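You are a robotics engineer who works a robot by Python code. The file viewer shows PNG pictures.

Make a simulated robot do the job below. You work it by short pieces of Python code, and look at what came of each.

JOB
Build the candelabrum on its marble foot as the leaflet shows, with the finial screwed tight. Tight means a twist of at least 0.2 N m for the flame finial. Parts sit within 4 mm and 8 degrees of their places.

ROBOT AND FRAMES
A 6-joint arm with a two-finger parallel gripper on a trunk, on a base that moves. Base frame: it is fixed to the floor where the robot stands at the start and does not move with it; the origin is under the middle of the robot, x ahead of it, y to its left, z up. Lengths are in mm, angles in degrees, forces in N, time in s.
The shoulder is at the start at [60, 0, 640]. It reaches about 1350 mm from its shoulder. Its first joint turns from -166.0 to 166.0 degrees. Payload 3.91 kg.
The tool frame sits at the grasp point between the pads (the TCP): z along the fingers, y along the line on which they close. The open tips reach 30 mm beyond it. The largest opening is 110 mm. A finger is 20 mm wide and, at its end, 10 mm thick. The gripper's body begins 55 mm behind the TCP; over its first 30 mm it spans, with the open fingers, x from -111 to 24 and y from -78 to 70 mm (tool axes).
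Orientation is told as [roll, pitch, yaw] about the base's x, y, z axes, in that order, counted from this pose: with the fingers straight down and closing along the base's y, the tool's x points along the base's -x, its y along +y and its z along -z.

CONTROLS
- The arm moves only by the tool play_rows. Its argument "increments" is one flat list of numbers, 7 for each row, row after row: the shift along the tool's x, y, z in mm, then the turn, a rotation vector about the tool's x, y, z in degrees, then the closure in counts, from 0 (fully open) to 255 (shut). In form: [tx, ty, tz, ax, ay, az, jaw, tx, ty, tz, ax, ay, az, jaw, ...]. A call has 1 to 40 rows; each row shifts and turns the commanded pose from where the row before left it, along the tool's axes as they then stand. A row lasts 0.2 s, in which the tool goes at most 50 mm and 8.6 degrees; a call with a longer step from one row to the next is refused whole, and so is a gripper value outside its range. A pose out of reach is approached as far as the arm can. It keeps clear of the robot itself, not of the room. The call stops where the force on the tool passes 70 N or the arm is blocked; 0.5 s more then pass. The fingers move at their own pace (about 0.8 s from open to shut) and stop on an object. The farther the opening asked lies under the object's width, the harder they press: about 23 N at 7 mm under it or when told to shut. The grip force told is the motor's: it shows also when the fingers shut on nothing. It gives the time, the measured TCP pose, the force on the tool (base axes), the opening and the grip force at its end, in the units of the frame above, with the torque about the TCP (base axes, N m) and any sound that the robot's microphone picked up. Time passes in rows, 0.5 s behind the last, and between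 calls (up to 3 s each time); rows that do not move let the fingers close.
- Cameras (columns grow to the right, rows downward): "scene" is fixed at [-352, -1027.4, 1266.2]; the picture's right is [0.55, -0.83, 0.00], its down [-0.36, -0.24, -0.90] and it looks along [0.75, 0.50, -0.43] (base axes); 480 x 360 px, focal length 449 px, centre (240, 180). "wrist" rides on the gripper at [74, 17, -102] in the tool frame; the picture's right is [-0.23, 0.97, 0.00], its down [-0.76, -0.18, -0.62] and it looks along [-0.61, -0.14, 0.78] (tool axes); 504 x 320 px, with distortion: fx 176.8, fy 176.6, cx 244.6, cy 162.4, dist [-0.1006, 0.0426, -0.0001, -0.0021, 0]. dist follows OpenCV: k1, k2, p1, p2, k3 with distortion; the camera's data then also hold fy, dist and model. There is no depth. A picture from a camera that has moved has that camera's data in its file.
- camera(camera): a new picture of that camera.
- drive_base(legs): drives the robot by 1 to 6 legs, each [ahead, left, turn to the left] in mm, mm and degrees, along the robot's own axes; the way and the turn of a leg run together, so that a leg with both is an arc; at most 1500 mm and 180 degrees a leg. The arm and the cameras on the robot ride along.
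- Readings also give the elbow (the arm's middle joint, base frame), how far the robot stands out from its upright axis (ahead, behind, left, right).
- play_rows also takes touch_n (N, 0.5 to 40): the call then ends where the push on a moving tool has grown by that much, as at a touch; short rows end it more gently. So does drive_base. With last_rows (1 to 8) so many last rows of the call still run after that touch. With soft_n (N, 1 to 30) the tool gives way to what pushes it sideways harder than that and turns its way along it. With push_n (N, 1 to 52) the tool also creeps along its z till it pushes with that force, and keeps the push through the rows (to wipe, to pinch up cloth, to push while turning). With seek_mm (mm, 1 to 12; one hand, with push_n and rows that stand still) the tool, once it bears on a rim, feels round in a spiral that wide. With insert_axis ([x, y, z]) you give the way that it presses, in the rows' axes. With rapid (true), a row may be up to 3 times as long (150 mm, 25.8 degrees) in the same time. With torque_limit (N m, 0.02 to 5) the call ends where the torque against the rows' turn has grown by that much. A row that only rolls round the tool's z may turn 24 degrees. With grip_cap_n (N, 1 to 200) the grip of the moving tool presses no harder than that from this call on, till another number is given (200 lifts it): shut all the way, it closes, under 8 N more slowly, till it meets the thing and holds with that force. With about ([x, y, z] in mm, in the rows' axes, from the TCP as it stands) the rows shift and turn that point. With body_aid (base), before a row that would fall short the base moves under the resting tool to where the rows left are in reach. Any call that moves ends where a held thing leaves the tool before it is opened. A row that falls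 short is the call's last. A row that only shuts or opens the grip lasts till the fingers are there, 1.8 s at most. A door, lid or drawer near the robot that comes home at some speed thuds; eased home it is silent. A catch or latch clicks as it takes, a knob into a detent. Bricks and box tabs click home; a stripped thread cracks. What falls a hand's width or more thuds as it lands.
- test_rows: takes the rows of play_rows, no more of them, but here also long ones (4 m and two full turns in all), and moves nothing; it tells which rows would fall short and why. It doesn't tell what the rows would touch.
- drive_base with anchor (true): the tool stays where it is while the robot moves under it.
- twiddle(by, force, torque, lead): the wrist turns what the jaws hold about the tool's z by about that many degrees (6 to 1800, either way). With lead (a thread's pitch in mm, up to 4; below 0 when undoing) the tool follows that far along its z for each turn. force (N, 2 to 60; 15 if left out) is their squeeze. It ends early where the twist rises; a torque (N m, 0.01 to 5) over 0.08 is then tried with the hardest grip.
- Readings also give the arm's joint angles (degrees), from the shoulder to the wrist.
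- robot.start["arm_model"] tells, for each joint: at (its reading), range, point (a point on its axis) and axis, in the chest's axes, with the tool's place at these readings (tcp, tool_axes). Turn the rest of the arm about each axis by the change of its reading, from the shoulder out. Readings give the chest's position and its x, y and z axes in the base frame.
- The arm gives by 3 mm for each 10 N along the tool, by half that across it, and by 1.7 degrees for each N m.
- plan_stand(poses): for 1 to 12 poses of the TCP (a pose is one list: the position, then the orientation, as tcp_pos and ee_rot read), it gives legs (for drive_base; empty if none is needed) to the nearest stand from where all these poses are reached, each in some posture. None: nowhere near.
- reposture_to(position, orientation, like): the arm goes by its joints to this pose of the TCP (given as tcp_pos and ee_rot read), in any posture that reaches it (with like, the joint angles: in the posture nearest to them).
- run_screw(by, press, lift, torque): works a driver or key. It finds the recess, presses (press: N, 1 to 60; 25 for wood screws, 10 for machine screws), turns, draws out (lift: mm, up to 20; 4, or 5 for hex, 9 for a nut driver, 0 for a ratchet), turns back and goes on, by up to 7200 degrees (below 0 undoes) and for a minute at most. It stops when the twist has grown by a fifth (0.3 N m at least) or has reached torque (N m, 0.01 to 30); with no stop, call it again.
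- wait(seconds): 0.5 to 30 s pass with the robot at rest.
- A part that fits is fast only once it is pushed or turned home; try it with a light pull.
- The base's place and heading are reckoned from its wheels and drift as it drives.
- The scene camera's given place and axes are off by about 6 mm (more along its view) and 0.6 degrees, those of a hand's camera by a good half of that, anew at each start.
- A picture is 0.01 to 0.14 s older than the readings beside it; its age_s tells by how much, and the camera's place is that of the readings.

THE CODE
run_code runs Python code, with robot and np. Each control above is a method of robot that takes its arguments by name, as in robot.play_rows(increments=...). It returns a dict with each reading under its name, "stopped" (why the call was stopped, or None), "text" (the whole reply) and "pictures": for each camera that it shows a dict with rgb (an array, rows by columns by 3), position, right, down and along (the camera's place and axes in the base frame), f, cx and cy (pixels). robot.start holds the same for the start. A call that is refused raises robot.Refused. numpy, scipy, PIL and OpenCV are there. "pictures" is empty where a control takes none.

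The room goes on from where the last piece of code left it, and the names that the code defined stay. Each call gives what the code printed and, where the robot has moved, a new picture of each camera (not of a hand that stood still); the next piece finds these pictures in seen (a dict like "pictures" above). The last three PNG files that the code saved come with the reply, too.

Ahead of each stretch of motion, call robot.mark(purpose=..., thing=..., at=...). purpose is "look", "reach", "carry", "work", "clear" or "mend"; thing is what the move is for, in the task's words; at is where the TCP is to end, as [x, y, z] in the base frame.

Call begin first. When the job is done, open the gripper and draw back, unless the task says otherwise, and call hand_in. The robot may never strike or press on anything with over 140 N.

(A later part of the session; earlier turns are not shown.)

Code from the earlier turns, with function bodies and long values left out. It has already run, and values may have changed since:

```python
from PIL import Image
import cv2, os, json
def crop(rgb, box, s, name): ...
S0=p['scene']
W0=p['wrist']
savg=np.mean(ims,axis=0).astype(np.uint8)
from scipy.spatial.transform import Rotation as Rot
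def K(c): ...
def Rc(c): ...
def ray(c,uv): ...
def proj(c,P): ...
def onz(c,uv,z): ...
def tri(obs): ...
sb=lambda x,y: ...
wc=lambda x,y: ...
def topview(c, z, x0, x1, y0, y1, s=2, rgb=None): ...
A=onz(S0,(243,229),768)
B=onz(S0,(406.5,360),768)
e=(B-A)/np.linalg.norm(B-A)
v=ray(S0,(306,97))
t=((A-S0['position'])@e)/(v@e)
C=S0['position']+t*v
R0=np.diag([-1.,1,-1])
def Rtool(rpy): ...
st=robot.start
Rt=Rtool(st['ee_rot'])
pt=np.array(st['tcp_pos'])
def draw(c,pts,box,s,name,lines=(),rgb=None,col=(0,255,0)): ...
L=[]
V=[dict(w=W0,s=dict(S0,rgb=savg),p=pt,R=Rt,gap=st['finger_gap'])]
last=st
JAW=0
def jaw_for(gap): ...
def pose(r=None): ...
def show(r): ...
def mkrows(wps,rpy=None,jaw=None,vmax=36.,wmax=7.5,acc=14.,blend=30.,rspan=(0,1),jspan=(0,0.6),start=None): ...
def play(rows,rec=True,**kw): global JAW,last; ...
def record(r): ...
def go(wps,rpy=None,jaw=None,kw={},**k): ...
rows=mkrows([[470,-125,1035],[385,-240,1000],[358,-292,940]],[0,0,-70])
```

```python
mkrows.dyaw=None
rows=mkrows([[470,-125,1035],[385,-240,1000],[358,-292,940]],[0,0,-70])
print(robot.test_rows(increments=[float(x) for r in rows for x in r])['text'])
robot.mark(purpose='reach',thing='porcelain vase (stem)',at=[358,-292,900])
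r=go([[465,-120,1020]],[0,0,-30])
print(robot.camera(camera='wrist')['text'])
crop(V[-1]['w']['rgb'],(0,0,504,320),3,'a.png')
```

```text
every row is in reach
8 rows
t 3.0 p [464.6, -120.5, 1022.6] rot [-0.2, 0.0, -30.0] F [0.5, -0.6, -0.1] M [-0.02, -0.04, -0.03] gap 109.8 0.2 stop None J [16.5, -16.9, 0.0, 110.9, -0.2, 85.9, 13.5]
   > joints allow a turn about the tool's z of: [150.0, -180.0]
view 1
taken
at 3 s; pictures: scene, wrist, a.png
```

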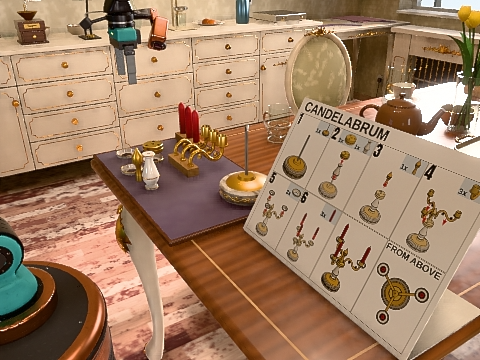

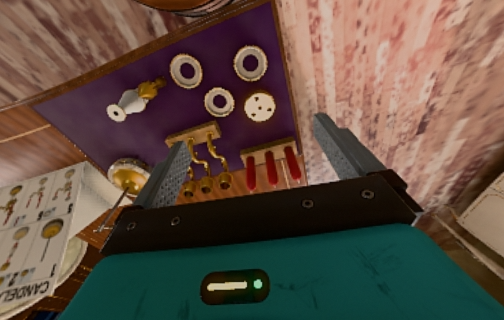

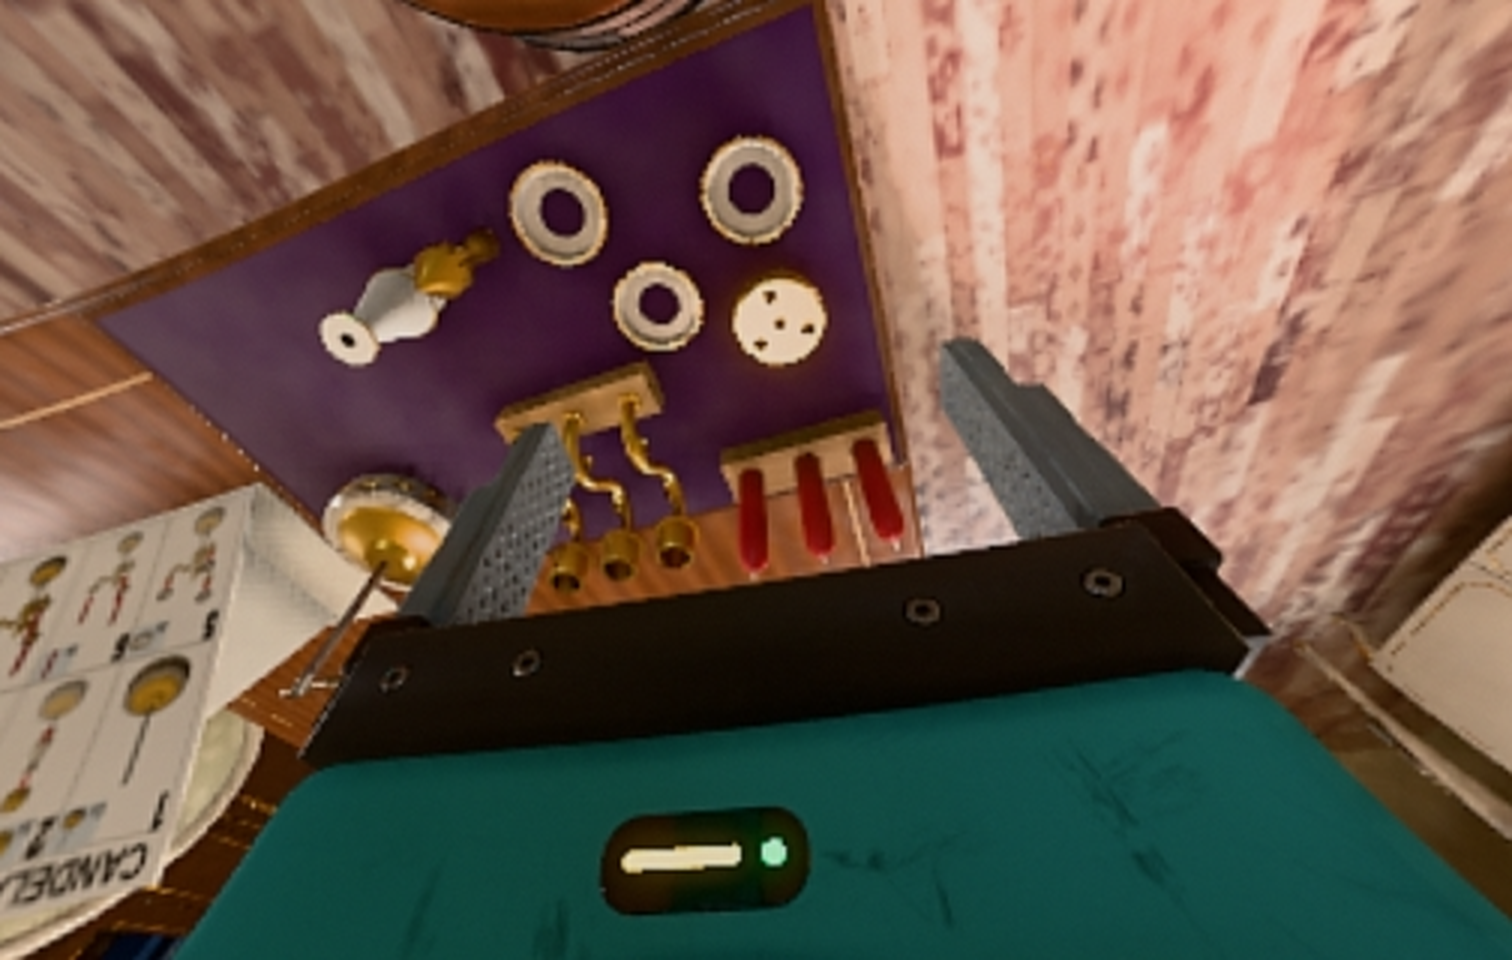

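```python
print(tri([(V[1]['w'],(348/3,340/3)),(S0,sb(436,583))]))
r=go([[385,-235,975]],[0,0,-60])
for v in V:
    print(v['R'].T@(v['w']['position']-v['p']), np.round(Rc(v['w'])@v['R'],4).ravel().tolist(), v['w']['position'])
print(r['pictures'].keys(), [r['pictures'][k]['position'] for k in r['pictures']])
print(r['text'])
crop(V[-1]['w']['rgb'],(0,0,504,320),3,'a.png')
```

```text
(array([ 350.95, -296.13,  865.88]), array([5.17, 5.17]))
7 rows
t 4.9 p [384.6, -234.1, 973.4] rot [0.0, 0.3, -60.1] F [0.0, -0.1, -0.5] M [0.03, -0.01, -0.04] gap 109.8 0.1 stop None J [36.0, -18.9, 0.0, 117.4, 0.1, 81.6, 24.1]
   > joints allow a turn about the tool's z of: [140.0, -190.0]
view 2
[  74.49   17.83 -103.43] [-0.2262, 0.9741, 0.0002, -0.7633, -0.1771, -0.6212, -0.6051, -0.1407, 0.7836] [ 518.3   35.3 1173.1]
[  73.49   17.14 -101.86] [-0.2266, 0.974, 0.0001, -0.7613, -0.177, -0.6239, -0.6076, -0.1415, 0.7816] [ 409.7  -68.6 1124.4]
[  73.63   16.53 -102.72] [-0.2255, 0.9743, -0.0011, -0.7618, -0.177, -0.6232, -0.6073, -0.1397, 0.782] [ 362.5 -162.5 1076.5]
dict_keys([]) []
time_s: 4.9
tcp_pos: [384.6, -234.1, 973.4]
ee_rot: [0.0, 0.3, -60.1]
contact_force: [0.0, -0.1, -0.5]
moment: [0.03, -0.01, -0.04]
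finger_gap: 109.8
finger_force: 0.1
joint angles: [36.0, -18.9, 0.0, 117.4, 0.1, 81.6, 24.1]
elbow: [-58.7, 87.9, 1216.1]
joints allow a turn about the tool's z of: [140.0, -190.0]
robot x, y, heading: [1.3, -0.2, 0.0]
stands out: [451.0, 305.0, 305.0, 358.0]
chest position: [60.8, 0.0, 640.3]
chest axes: [[1.0, 0.0, -0.0013], [0.0, 1.0, 0.0003], [0.0013, -0.0003, 1.0]]
at 5 s; pictures: scene, wrist, a.png
```

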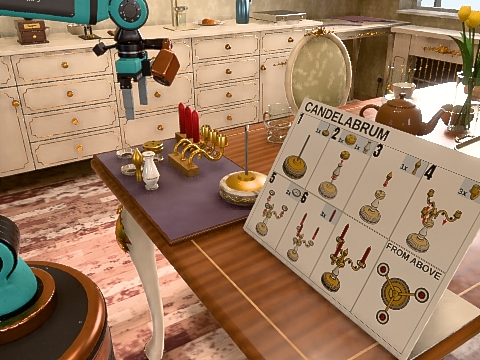

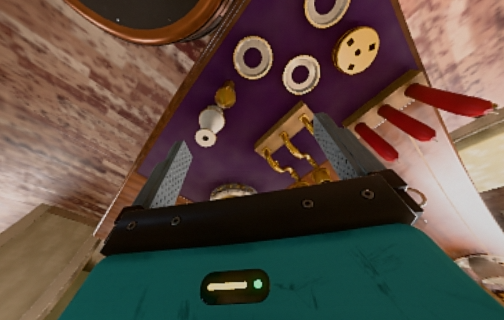

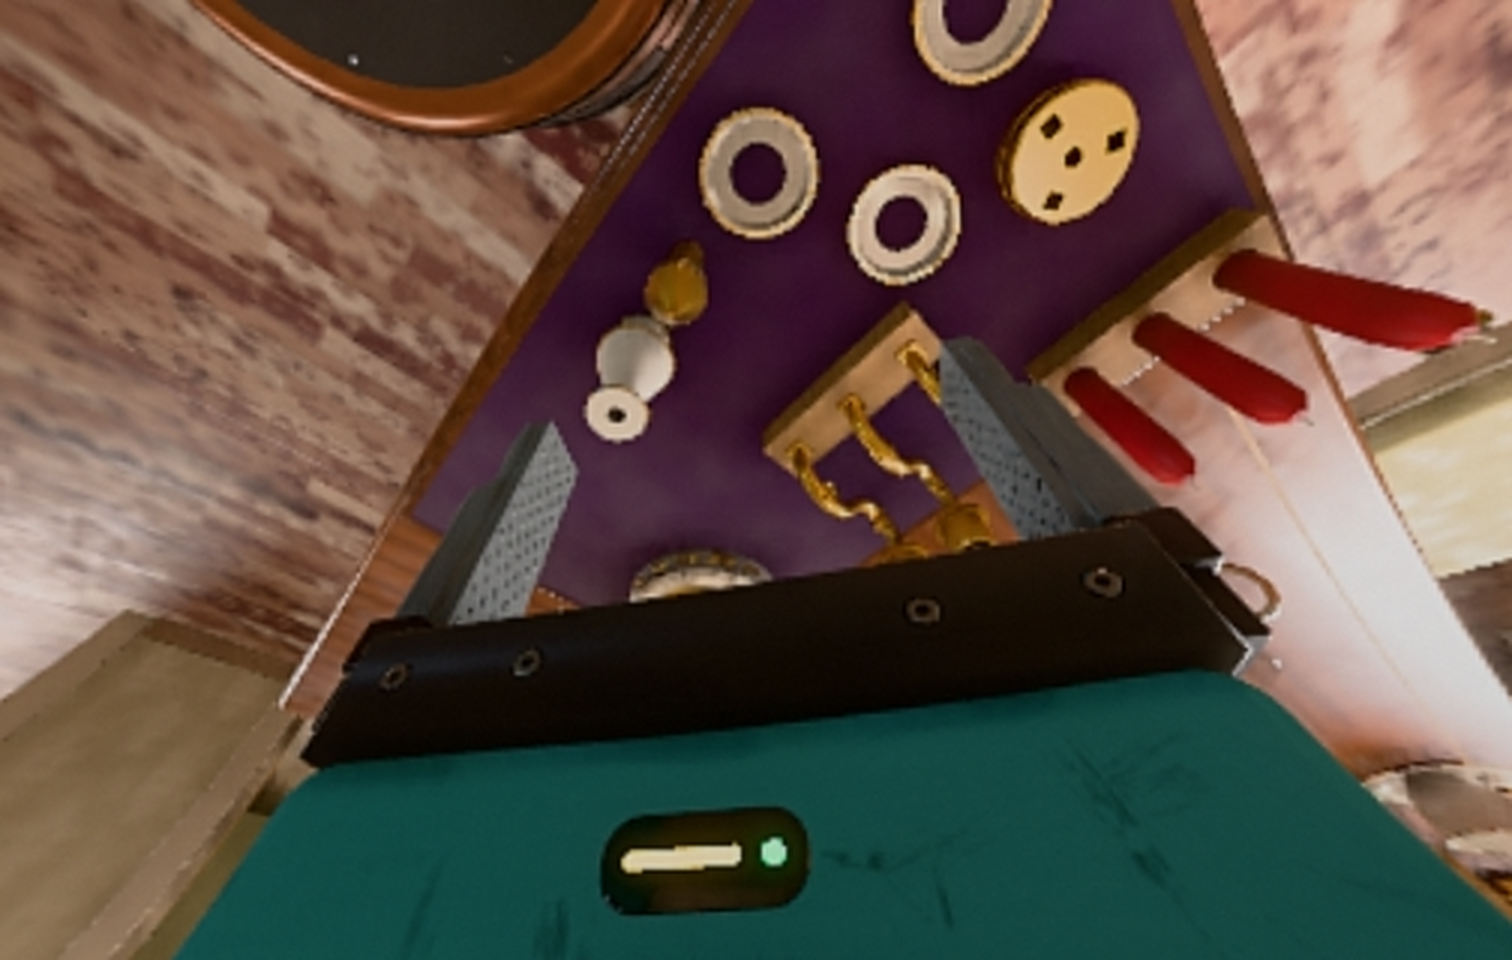

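```python
from scipy import ndimage as ndi
from scipy.optimize import least_squares
def blob(c,uv,rad,dark=True,ch=None):
    g=c['rgb'].astype(float); g=g.mean(2) if ch is None else g[...,ch]
    S=8
    u,v=uv
    for it in range(3):
        xs=np.arange(-rad,rad+1e-6,1/S)
        X,Y=np.meshgrid(u+xs,v+xs)
        I=ndi.map_coordinates(g,[Y-0.5,X-0.5],order=1,mode='nearest')
        if not dark: I=-I
        rr=np.hypot(X-u,Y-v)
        lo=I[rr<rad*0.4].min(); hi=np.percentile(I[(rr<rad)&(rr>rad*.7)],50)
        m=(I<(lo+hi)/2)&(rr<rad)
        lab,n=ndi.label(m); 
        k=lab[np.unravel_index(np.argmin(np.where(m,rr,1e9)),rr.shape)]
        m=lab==k; u,v=X[m].mean(),Y[m].mean()
    return np.array([u,v]),m.sum()/S/S
obs={}
def ob(name,vi,uv,rad=None,sig=0.25,cam='w'):
    uv=np.array(uv,float)
    if rad: 
        q,a=blob(V[vi][cam],uv,rad); print(name,vi,uv,q,round(a,1)); uv=q
    obs[(name,vi,cam)]=(uv,sig)
t3=lambda x,y:(x/3,y/3)
ob('hub0',0,wc(798,274),4);ob('hubA',0,wc(794,218),4.5);ob('hubB',0,wc(845,309),4);ob('hubC',0,wc(759,296),4)
ob('hub0',1,t3(780,323),3.5);ob('hubA',1,t3(769,297),3.5);ob('hubB',1,t3(808,328),3.5);ob('hubC',1,t3(760,344),3.5)
ob('hub0',2,t3(1073,156),5);ob('hubA',2,t3(1051,126),5.5);ob('hubB',2,t3(1116,141),5.5);ob('hubC',2,t3(1053,200),5)
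ob('vase',1,t3(348,340),4.5);ob('vase',2,t3(616,414),5)
ob('panC',0,wc(606,132),14);ob('panC',1,t3(657,305),10);ob('panC',2,t3(902,223),12)
ob('panA',1,t3(563,211),12);ob('panA',2,t3(759,173),14);ob('panB',1,t3(751,189),12)
for n in ('hub0','hubA','hubB','hubC','vase','panC','panA'):
    print(n,*tri([(V[k[1]]['w'],o[0]) for k,o in obs.items() if k[0]==n]))
crop(V[1]['w']['rgb'],(80,30,320,210),6,'a.png')
crop(V[2]['w']['rgb'],(180,20,440,200),6,'b.png')
```

```text
hub0 0 [159.6  54.8] [159.59  55.19] 12.2
hubA 0 [158.8  43.6] [158.71  43.99] 16.6
hubB 0 [169.   61.8] [168.76  61.85] 12.1
hubC 0 [151.8  59.2] [151.86  59.51] 12.5
hub0 1 [260.   107.67] [260.01 108.14] 7.0
hubA 1 [256.33  99.  ] [256.79  98.83] 9.3
hubB 1 [269.33 109.33] [269.48 109.78] 8.9
hubC 1 [253.33 114.67] [253.61 114.88] 7.6
hub0 2 [357.67  52.  ] [357.79  52.54] 26.6
hubA 2 [350.33  42.  ] [350.51  42.29] 33.6
hubB 2 [372.  47.] [372.05  47.17] 31.3
hubC 2 [351.    66.67] [351.19  67.18] 25.4
vase 1 [116.   113.33] [115.97 113.53] 13.0
vase 2 [205.33 138.  ] [205.53 138.48] 19.3
panC 0 [121.2  26.4] [121.2   26.46] 224.0
panC 1 [219.   101.67] [219.69 101.47] 143.1
panC 2 [300.67  74.33] [300.33  74.46] 249.7
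panA 1 [187.67  70.33] [187.49  70.98] 189.1
panA 2 [253.    57.67] [252.63  57.87] 300.2
panB 1 [250.33  63.  ] [250.53  63.2 ] 208.5
hub0 [ 523.88 -136.02  790.29] [4.   1.34 2.71]
hubA [ 506.46 -128.83  788.86] [3.79 1.02 2.77]
hubB [ 539.07 -124.28  790.24] [4.17 1.47 2.74]
hubC [ 526.71 -155.01  789.55] [3.92 0.82 3.11]
vase [ 345.23 -304.09  853.18] [1.12 1.12]
panC [ 464.43 -190.94  770.35] [3.9  1.01 2.94]
panA [ 384.86 -194.03  764.85] [0.76 0.76]
at 5 s; pictures: a.png, b.png
```

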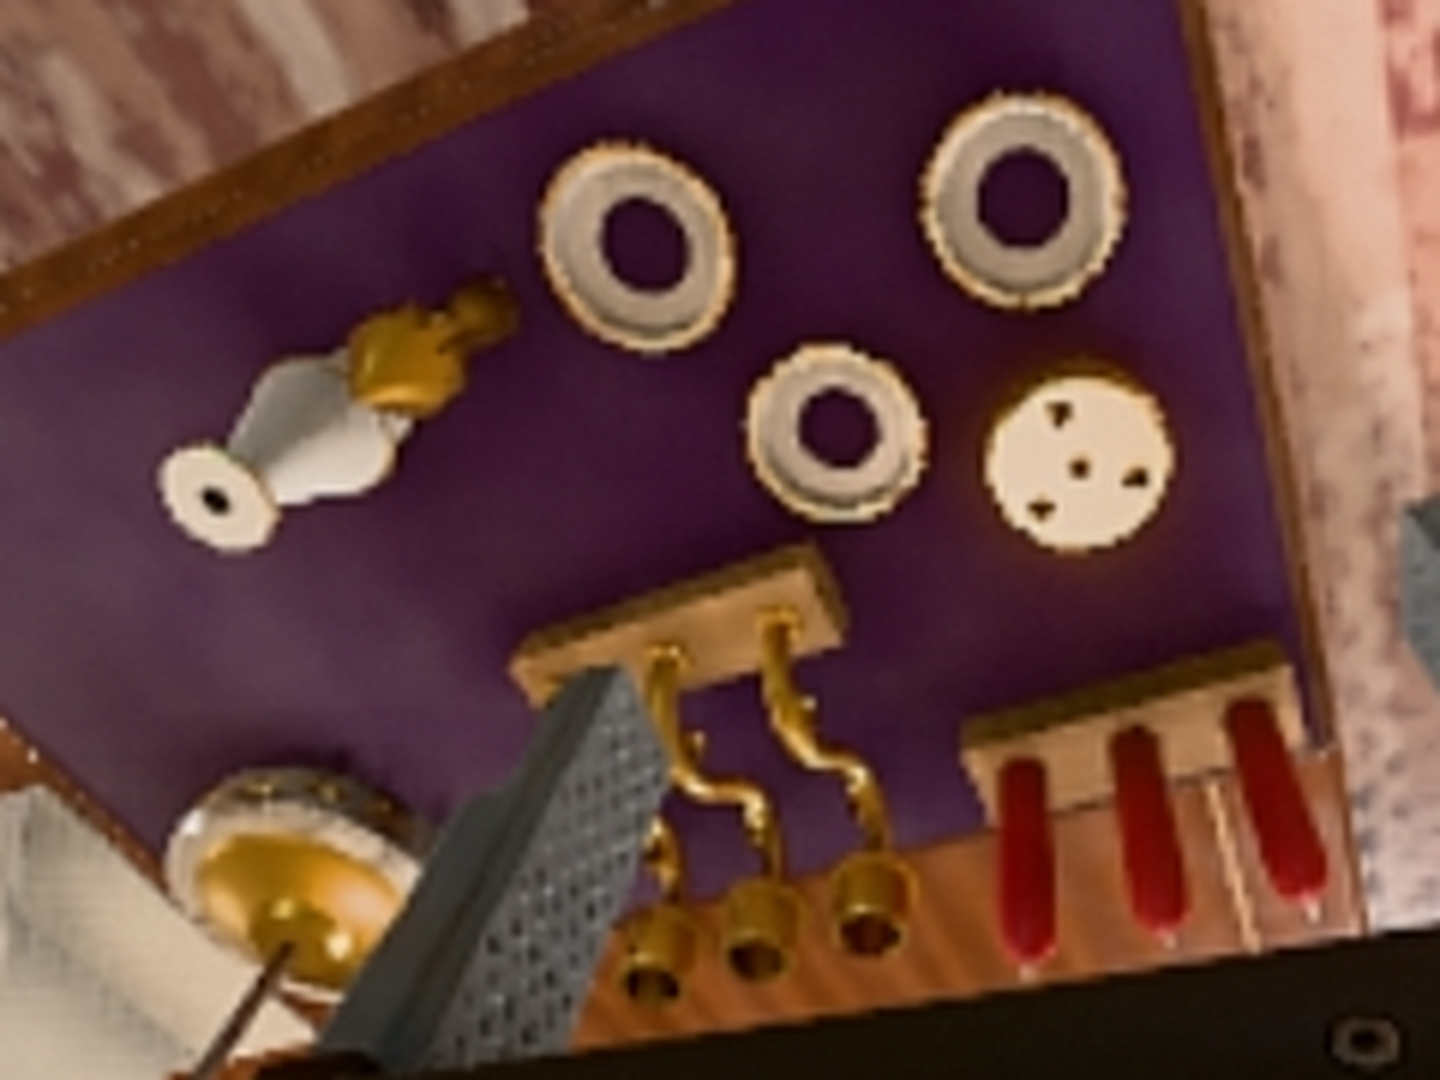

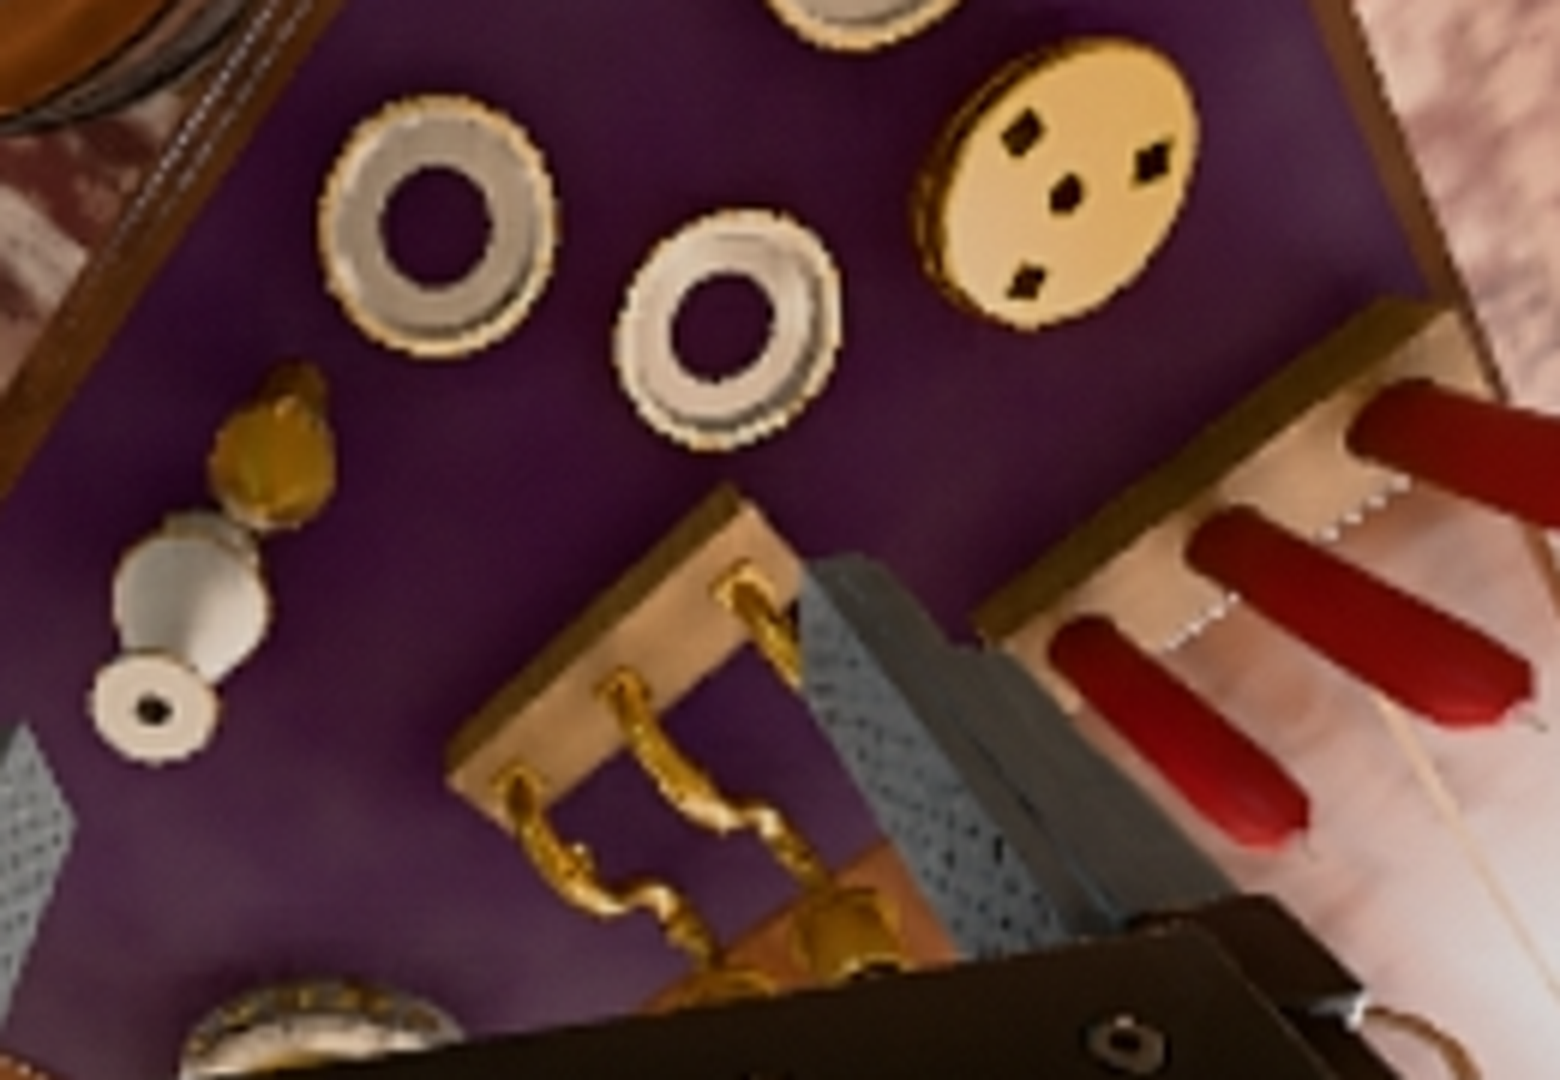

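```python
# nominal mount from the mean of readings
def nominal():
    T=np.mean([v['R'].T@(v['w']['position']-v['p']) for v in V],0)
    M=Rot.from_matrix([Rc(v['w'])@v['R'] for v in V]).mean().as_matrix()
    return T,M
TN,MN=nominal(); print(TN,MN.round(4).tolist())
a6=lambda x,y:(80+x/6,30+y/6); b6=lambda x,y:(180+x/6,20+y/6)
ob('rk1',0,wc(535,230),sig=.6);ob('rk1',1,a6(812,570),sig=.6);ob('rk1',2,b6(745,502),sig=.6);ob('rk1',0,sb(632,595),sig=.6,cam='s')
ob('rk2',0,wc(105,117),sig=.8);ob('rk2',1,a6(507,665),sig=.6);ob('rk2',2,b6(445,777),sig=.6);ob('rk2',0,sb(832,752),sig=.6,cam='s')
ob('ck2',0,wc(643,490),sig=.6);ob('ck2',1,a6(964,750),sig=.6);ob('ck2',2,b6(988,643),sig=.6)
ob('ck1',0,wc(940,535),sig=.6);ob('ck1',1,a6(1289,668),sig=.6);ob('ck1',2,b6(1455,307),sig=.6);ob('ck1',0,sb(702,378),sig=.7,cam='s')
ob('cup1',0,wc(462,573),sig=.5);ob('cup1',1,a6(866,932),sig=.5);ob('cup1',0,sb(1005,312),sig=.7,cam='s')
ob('cup2',0,wc(335,555),sig=.5);ob('cup2',1,a6(752,958),sig=.5);ob('cup2',0,sb(1085,355),sig=.7,cam='s')
ob('cup3',0,wc(195,527),sig=.5);ob('cup3',1,a6(648,982),sig=.5);ob('cup3',0,sb(1172,402),sig=.7,cam='s')
ob('hub0',0,sb(482,487),sig=.5,cam='s');ob('vase',0,sb(436,583),sig=.5,cam='s')
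FING=[] # (tool point, uv, sigma)
f5=lambda x,y:(120+x/5,90+y/5)
FING+=[((10,54.9,30),f5(968,124),.8),((-10,54.9,30),f5(968,228),.8),((10,-54.9,30),f5(320,254),.8),((-10,-54.9,30),f5(362,335),.8)]
SF=[] # scene obs of tool points: (view, tool point, uv, sigma)
SF+=[(0,(0,59.9,30),(90+246/12,561/12),.7),(0,(0,-59.9,30),(90+589/12,603/12),.7)]
CAL=dict(dw=np.zeros(6),ds=np.zeros(6),dv={})
def toolpose0(v):
    c=v['w']; R=Rot.from_matrix(Rc(c).T@MN).as_matrix(); return c['position']-R@TN,R
def toolpose(i,cal=None):
    cal=cal or CAL; i=i%len(V); v=V[i]
    if 'tp' not in v: v['tp']=toolpose0(v)
    p_,R_=v['tp']; d=cal['dv'].get(i)
    if d is None: return p_,R_
    return p_+d[:3],Rot.from_rotvec(d[3:],degrees=True).as_matrix()@R_
def camtool(cal=None):
    cal=cal or CAL; M=MN@Rot.from_rotvec(cal['dw'][3:],degrees=True).as_matrix()
    return dict(W0,position=TN+cal['dw'][:3],right=M[0],down=M[1],along=M[2])
def WT(i): return dict(camtool(),rgb=V[i]['w']['rgb'])
def WC(i,cal=None):
    p_,R_=toolpose(i,cal); c=camtool(cal); M=Rc(c)@R_.T
    return dict(V[i]['w'],position=p_+R_@c['position'],right=M[0],down=M[1],along=M[2])
def SC(i=0,cal=None):
    cal=cal or CAL; M=Rot.from_matrix(Rc(S0)).as_matrix()@Rot.from_rotvec(cal['ds'][3:],degrees=True).as_matrix()
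    return dict(V[i]['s'],position=S0['position']+cal['ds'][:3],right=M[0],down=M[1],along=M[2])
PTS={}; EXTRA=[]
def BA(sp=0.4,sr=0.08,verbose=True):
    global CAL
    cnt={}
    for k in obs: cnt[k[0]]=cnt.get(k[0],0)+1
    names=[n for n in cnt if cnt[n]>1]; vs=sorted({k[1] for k in obs if k[2]=='w' and k[0] in names})
    P0=[tri([((WC if k[2]=='w' else SC)(k[1]),o[0]) for k,o in obs.items() if k[0]==n])[0] for n in names]
    x0=np.r_[CAL['dw'],CAL['ds'],np.zeros(6*len(vs)),np.ravel(P0)]
    def un(x): return dict(dw=x[:6],ds=x[6:12],dv={v:x[12+6*j:18+6*j] for j,v in enumerate(vs)}),dict(zip(names,x[12+6*len(vs):].reshape(-1,3)))
    keys=[k for k in obs if k[0] in names]
    def res(x):
        cal,P=un(x); cams={v:WC(v,cal) for v in vs}; sc=SC(0,cal); ct=camtool(cal)
        o=[(proj(cams[k[1]] if k[2]=='w' else sc,P[k[0]])-obs[k][0])/obs[k][1] for k in keys]
        o+=[(proj(ct,q)-uv)/s for q,uv,s in FING]
        for i,q,uv,s in SF:
            p_,R_=toolpose(i,cal); o.append((proj(sc,p_+R_@q)-uv)/s)
        for f in EXTRA: o.append(np.atleast_1d(f(cal,P)))
        o+=[x[:6]/[3,3,3,.45,.45,.45],x[6:12]/[8,8,8,.6,.6,.6],x[12:12+6*len(vs)]/np.tile([sp]*3+[sr]*3,len(vs))]
        return np.concatenate(o)
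    s=least_squares(res,x0,loss='soft_l1',f_scale=2)
    CAL,P=un(s.x);PTS.update(P)
    sd=np.sqrt(np.diag(np.linalg.inv(s.jac.T@s.jac)))
    print('cost',s.cost,len(s.fun)-len(x0),'dw',CAL['dw'],'+-',sd[:6],'ds',CAL['ds'])
    if verbose:
        for v in vs: print('dv',v,CAL['dv'][v])
        for j,n in enumerate(names): print(n,P[n],sd[12+6*len(vs)+3*j:][:3])
        for j,k in enumerate(keys):
            if np.abs(s.fun[2*j:2*j+2]).max()>2: print('big',k,s.fun[2*j:2*j+2]*obs[k][1])
        print('fing',s.fun[2*len(keys):2*len(keys)+2*len(FING)+2*len(SF)])
BA()
```

```text
[  73.87   17.17 -102.67] [[-0.2261, 0.9741, -0.0003], [-0.7621, -0.1771, -0.6227], [-0.6067, -0.1406, 0.7824]]
cost 18.51967571247364 60 dw [ 1.95 -2.7   1.2  -0.25 -0.21  0.41] +- [0.79 0.71 0.82 0.17 0.22 0.18] ds [-6.64 -7.35 -2.66 -0.18 -0.58 -0.28]
dv 0 [ 0.   -0.3  -0.05 -0.03 -0.01 -0.03]
dv 1 [-0.09  0.33 -0.    0.03  0.04  0.05]
dv 2 [ 0.1  -0.01  0.06 -0.01 -0.03 -0.01]
hub0 [ 519.17 -136.68  791.81] [1.05 0.98 1.66]
hubA [ 501.79 -129.62  790.73] [1.   0.94 1.72]
hubB [ 534.13 -124.92  791.66] [1.1  1.   1.71]
hubC [ 522.19 -155.51  791.04] [1.08 1.04 1.71]
vase [ 343.1  -299.99  858.87] [0.79 1.61 2.01]
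panC [ 460.48 -191.48  772.82] [0.99 1.11 1.97]
panA [ 380.43 -192.9   771.18] [0.78 1.09 2.96]
rk1 [ 482.87 -228.27  790.1 ] [1.23 1.38 2.1 ]
rk2 [ 432.76 -341.21  790.42] [1.25 1.94 2.15]
ck2 [ 576.99 -244.71  788.66] [2.04 1.97 2.98]
ck1 [ 629.64 -126.59  790.59] [1.89 1.35 2.14]
cup1 [ 578.27 -289.45  856.58] [1.44 1.87 1.95]
cup2 [ 560.29 -331.3   857.02] [1.47 2.09 1.98]
cup3 [ 541.74 -372.23  856.9 ] [1.44 2.21 1.98]
fing [-0.6  -0.29 -0.78  0.52  0.32 -0.87  0.92  1.19  0.05 -0.36 -0.45 -0.4 ]
at 5 s; pictures: none, as the robot has not moved
```

```python
def cur(): return toolpose(len(V)-1)
_pose=pose
def pose(r=None):
    if r is not None: return _pose(r)
    if V[-1].get('r') is last: return cur()
    return _pose(last)
def rpy(R): return Rot.from_matrix(R@R0).as_euler('xyz',degrees=True)
r=go([[352,-285,950],[343,-300,908]],[0,0,-68],jaw=jaw_for(66))
print(cur()[0],rpy(cur()[1]))
crop(V[-1]['w']['rgb'],(0,0,504,220),3,'a.png')
crop(V[-1]['s']['rgb'],(110,100,200,200),10,'b.png')
for n in PTS: print(n,proj(WC(3),PTS[n]))
```

```text
6 rows
t 6.7 p [344.1, -301.0, 908.9] rot [0.1, -0.2, -67.7] F [0.2, -0.5, 0.6] M [0.03, -0.02, -0.01] gap 65.6 0.1 stop None J [46.7, -16.9, 0.0, 122.8, -0.1, 73.8, 21.1]
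   > joints allow a turn about the tool's z of: [150.0, -190.0]
view 3
[ 342.65 -301.68  907.14] [ -0.04  -0.23 -67.76]
hub0 [ 596.8  -144.46]
hubA [ 592.65 -182.06]
hubB [ 728.17 -242.65]
hubC [518.94 -57.43]
vase [248.8  126.16]
panC [374.17  16.12]
panA [301.68   0.72]
rk1 [380.27  62.33]
rk2 [303.9  139.69]
ck2 [438.99  91.27]
ck1 [1122.76 -316.68]
cup1 [461.11 151.32]
cup2 [414.82 176.79]
cup3 [380.93 196.53]
at 7 s; pictures: scene, wrist, a.png, b.png
```

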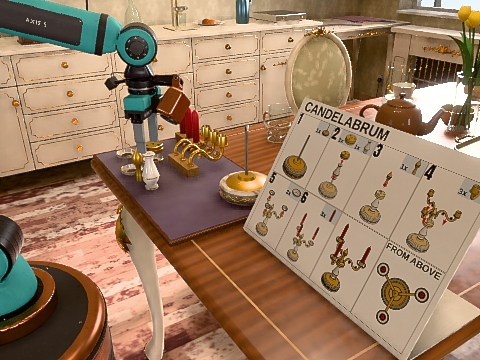

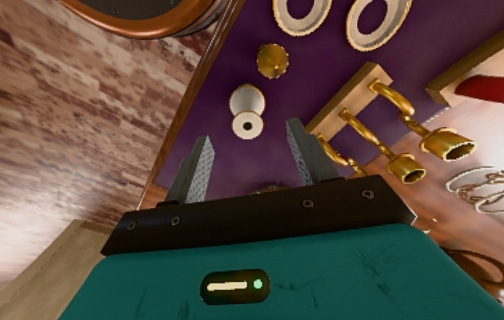

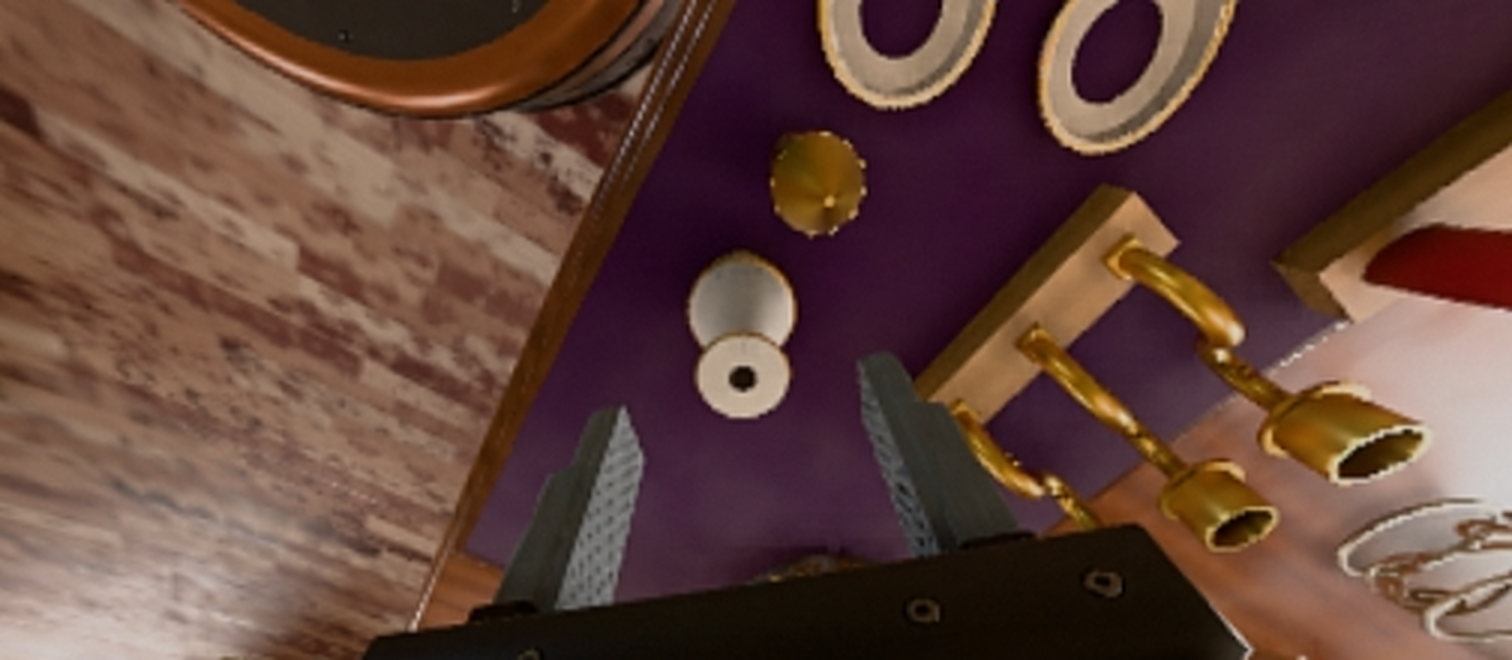

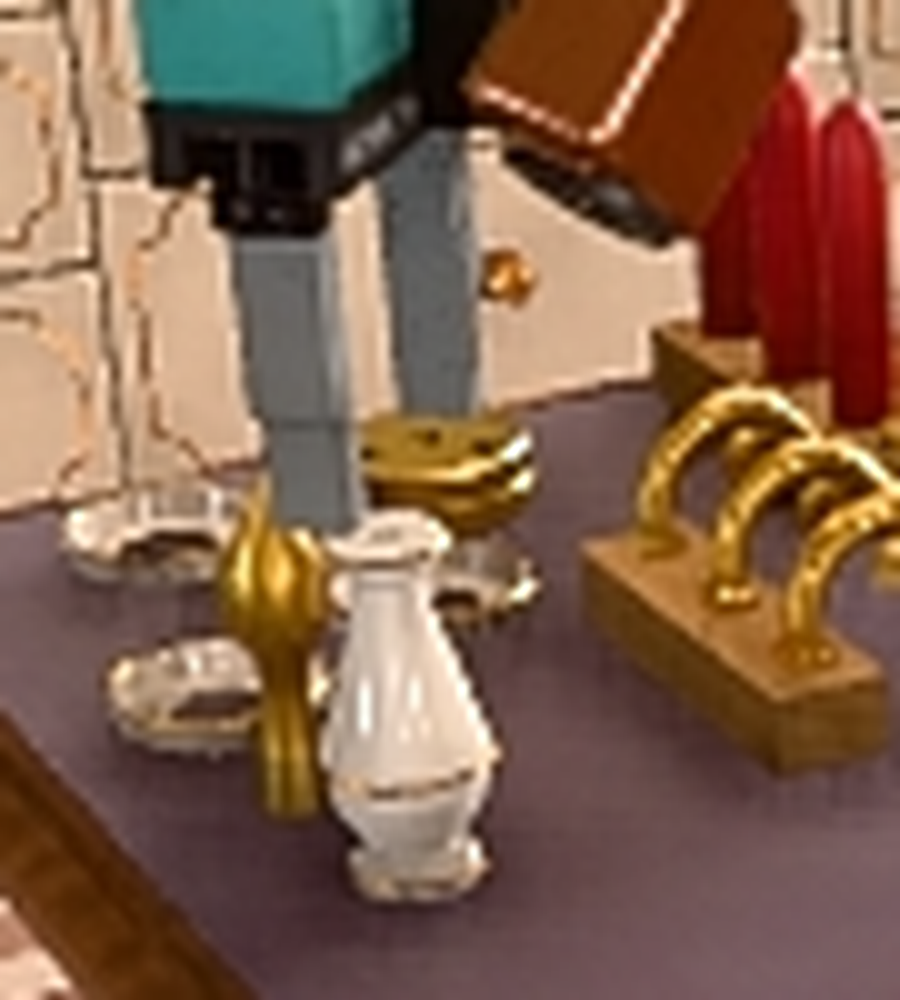

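```python
ob('vase',3,t3(742,377),7);ob('rk1',3,t3(1131,191),sig=.6)
ob('cup1',3,t3(1381,453),sig=.5);ob('cup2',3,t3(1242,528),sig=.5);ob('ck2',3,t3(1315,273),sig=.8)
ob('rk3',3,t3(1180,242),sig=.6);ob('rk3',1,a6(846,640),sig=.6);ob('rk3',0,wc(555,328),sig=.6)
BA(sp=.6)
def circ(C,r,n=48,R=None):
    t=np.linspace(0,2*np.pi,n+1); q=np.c_[r*np.cos(t),r*np.sin(t),0*t]
    if R is not None: q=q@R.T
    return np.array(C,float)+q
vx,vy,vz=PTS['vase']
L=[circ([vx,vy,vz],15),circ([vx,vy,vz],4.5),circ([vx,vy,vz-60],21),circ([vx,vy,vz-90],16)]
a=draw(WC(3),[],(215,70,290,150),12,None,L); b=draw(SC(3),[],(130,145,175,195),19.2,None,L)
Image.fromarray(np.hstack([a,b])).save('a.png')
def fingers(gap):
    L=[]
    for sg in (1,-1):
        h=gap/2
        L.append(np.array([[10,h*sg,-50],[10,h*sg,30],[10,(h+10)*sg,30],[-10,(h+10)*sg,30],[-10,h*sg,30],[10,h*sg,30],[-10,h*sg,30],[-10,h*sg,-50]]))
    return L
draw(WT(3),[],(160,100,350,210),8,'b.png',fingers(65.6));
```

```text
vase 3 [247.33 125.67] [247.63 126.2 ] 55.8
cost 21.45839290526784 73 dw [ 1.99 -2.69  1.22 -0.24 -0.18  0.36] +- [0.76 0.59 0.83 0.13 0.21 0.16] ds [-9.14 -9.16 -4.24 -0.16 -0.47 -0.26]
dv 0 [ 0.11 -0.48 -0.22 -0.01 -0.03 -0.02]
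dv 1 [-0.24  0.47 -0.03  0.02  0.04  0.05]
dv 2 [-0.19 -0.09  0.04 -0.02 -0.01 -0.02]
dv 3 [ 0.36  0.14  0.24  0.02 -0.01 -0.  ]
hub0 [ 519.42 -136.92  790.94] [1.03 0.86 1.63]
hubA [ 502.   -129.82  789.89] [0.99 0.83 1.71]
hubB [ 534.4  -125.14  790.88] [1.08 0.88 1.7 ]
hubC [ 522.43 -155.8   790.2 ] [1.06 0.91 1.7 ]
vase [ 342.58 -300.85  857.69] [0.65 1.25 1.8 ]
panC [ 460.58 -191.86  771.73] [0.95 0.97 1.9 ]
panA [ 380.25 -193.22  770.03] [0.78 0.99 2.91]
rk1 [ 482.9  -229.9   787.47] [1.12 1.05 1.79]
rk2 [ 432.72 -342.1   789.21] [1.14 1.71 1.99]
ck2 [ 576.94 -244.77  788.59] [1.71 1.33 1.97]
ck1 [ 630.14 -126.9   789.8 ] [1.84 1.2  2.12]
cup1 [ 578.43 -289.54  856.4 ] [1.31 1.19 1.37]
cup2 [ 560.33 -331.38  856.41] [1.38 1.34 1.42]
cup3 [ 541.87 -373.08  856.03] [1.31 2.02 1.85]
rk3 [ 512.61 -242.67  788.99] [1.27 1.18 1.82]
fing [-0.59 -0.41 -0.75  0.4   0.35 -0.86  0.98  1.19  0.15 -0.52 -0.4  -0.56]
at 7 s; pictures: a.png, b.png
```

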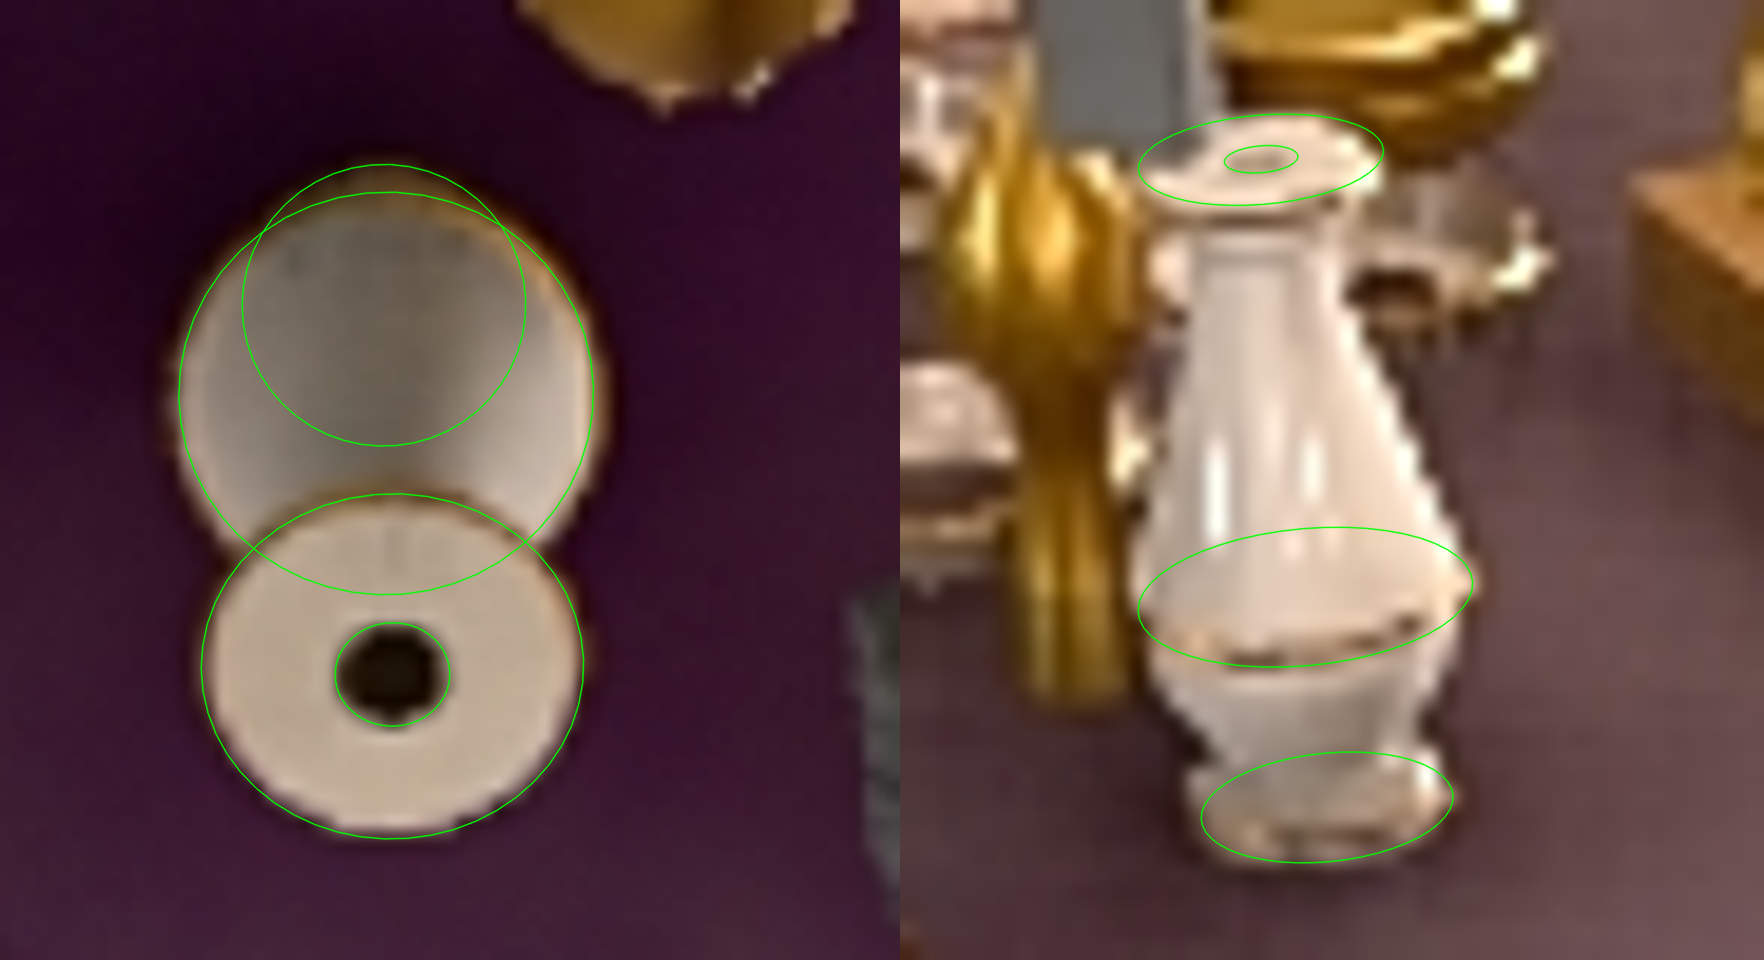

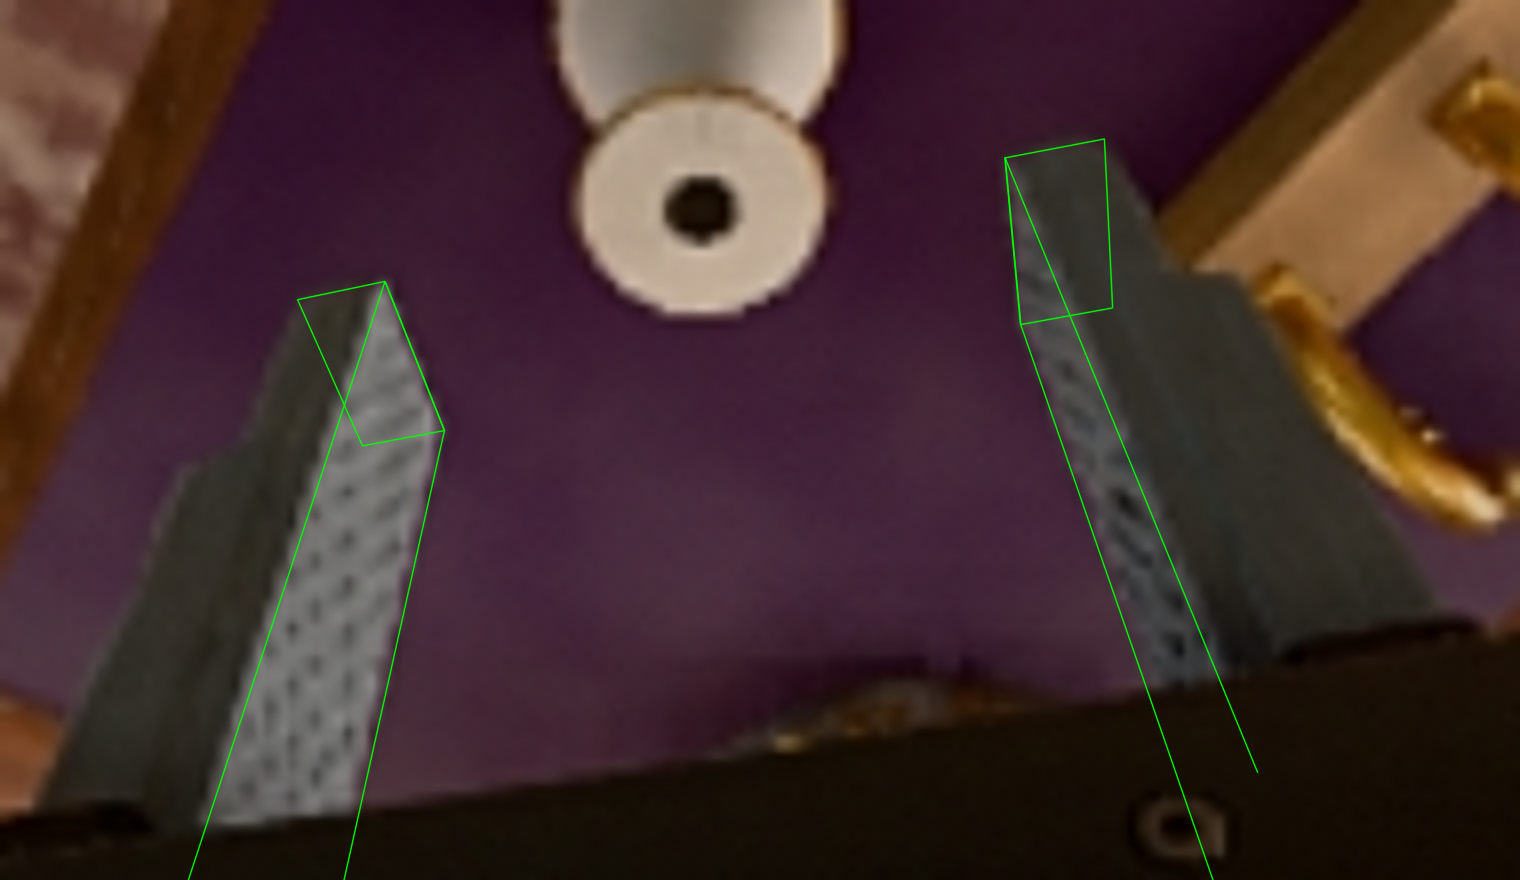

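```python
def still(n,jaw=None): return [[0,0,0,0,0,0,JAW if jaw is None else jaw] for i in range(n)]
robot.mark(purpose='reach',thing='porcelain vase (stem)',at=[342.6,-300.9,866])
rows=mkrows([[342.6,-300.9,866]],[0,0,-68],vmax=16,acc=8)+still(1)+still(1,255)
r=play(rows,grip_cap_n=20)
print(cur()[0],rpy(cur()[1]))
L=[circ([vx,vy,vz],15),circ([vx,vy,vz],4),circ([vx,vy,vz-60],21.5),circ([vx,vy,vz-90],16)]
a=draw(WC(4),[],(205,80,305,180),9.6,None,L); b=draw(SC(4),[],(130,145,175,195),19.2,None,L)
Image.fromarray(np.hstack([a,b])).save('a.png')
```

```text
t 9.6 p [343.2, -299.6, 867.7] rot [0.1, 0.2, -68.2] F [-0.4, -1.1, 0.1] M [-0.08, 0.06, 0.0] gap 27.4 18.6 stop None J [46.7, -15.9, 0.0, 126.4, 0.2, 69.6, 21.4]
   > mean force: [0.22, -0.08, -0.11]
   > joints allow a turn about the tool's z of: [150.0, -190.0]
view 4
[ 342.07 -299.78  867.74] [  0.08   0.21 -68.29]
at 10 s; pictures: scene, wrist, a.png
```

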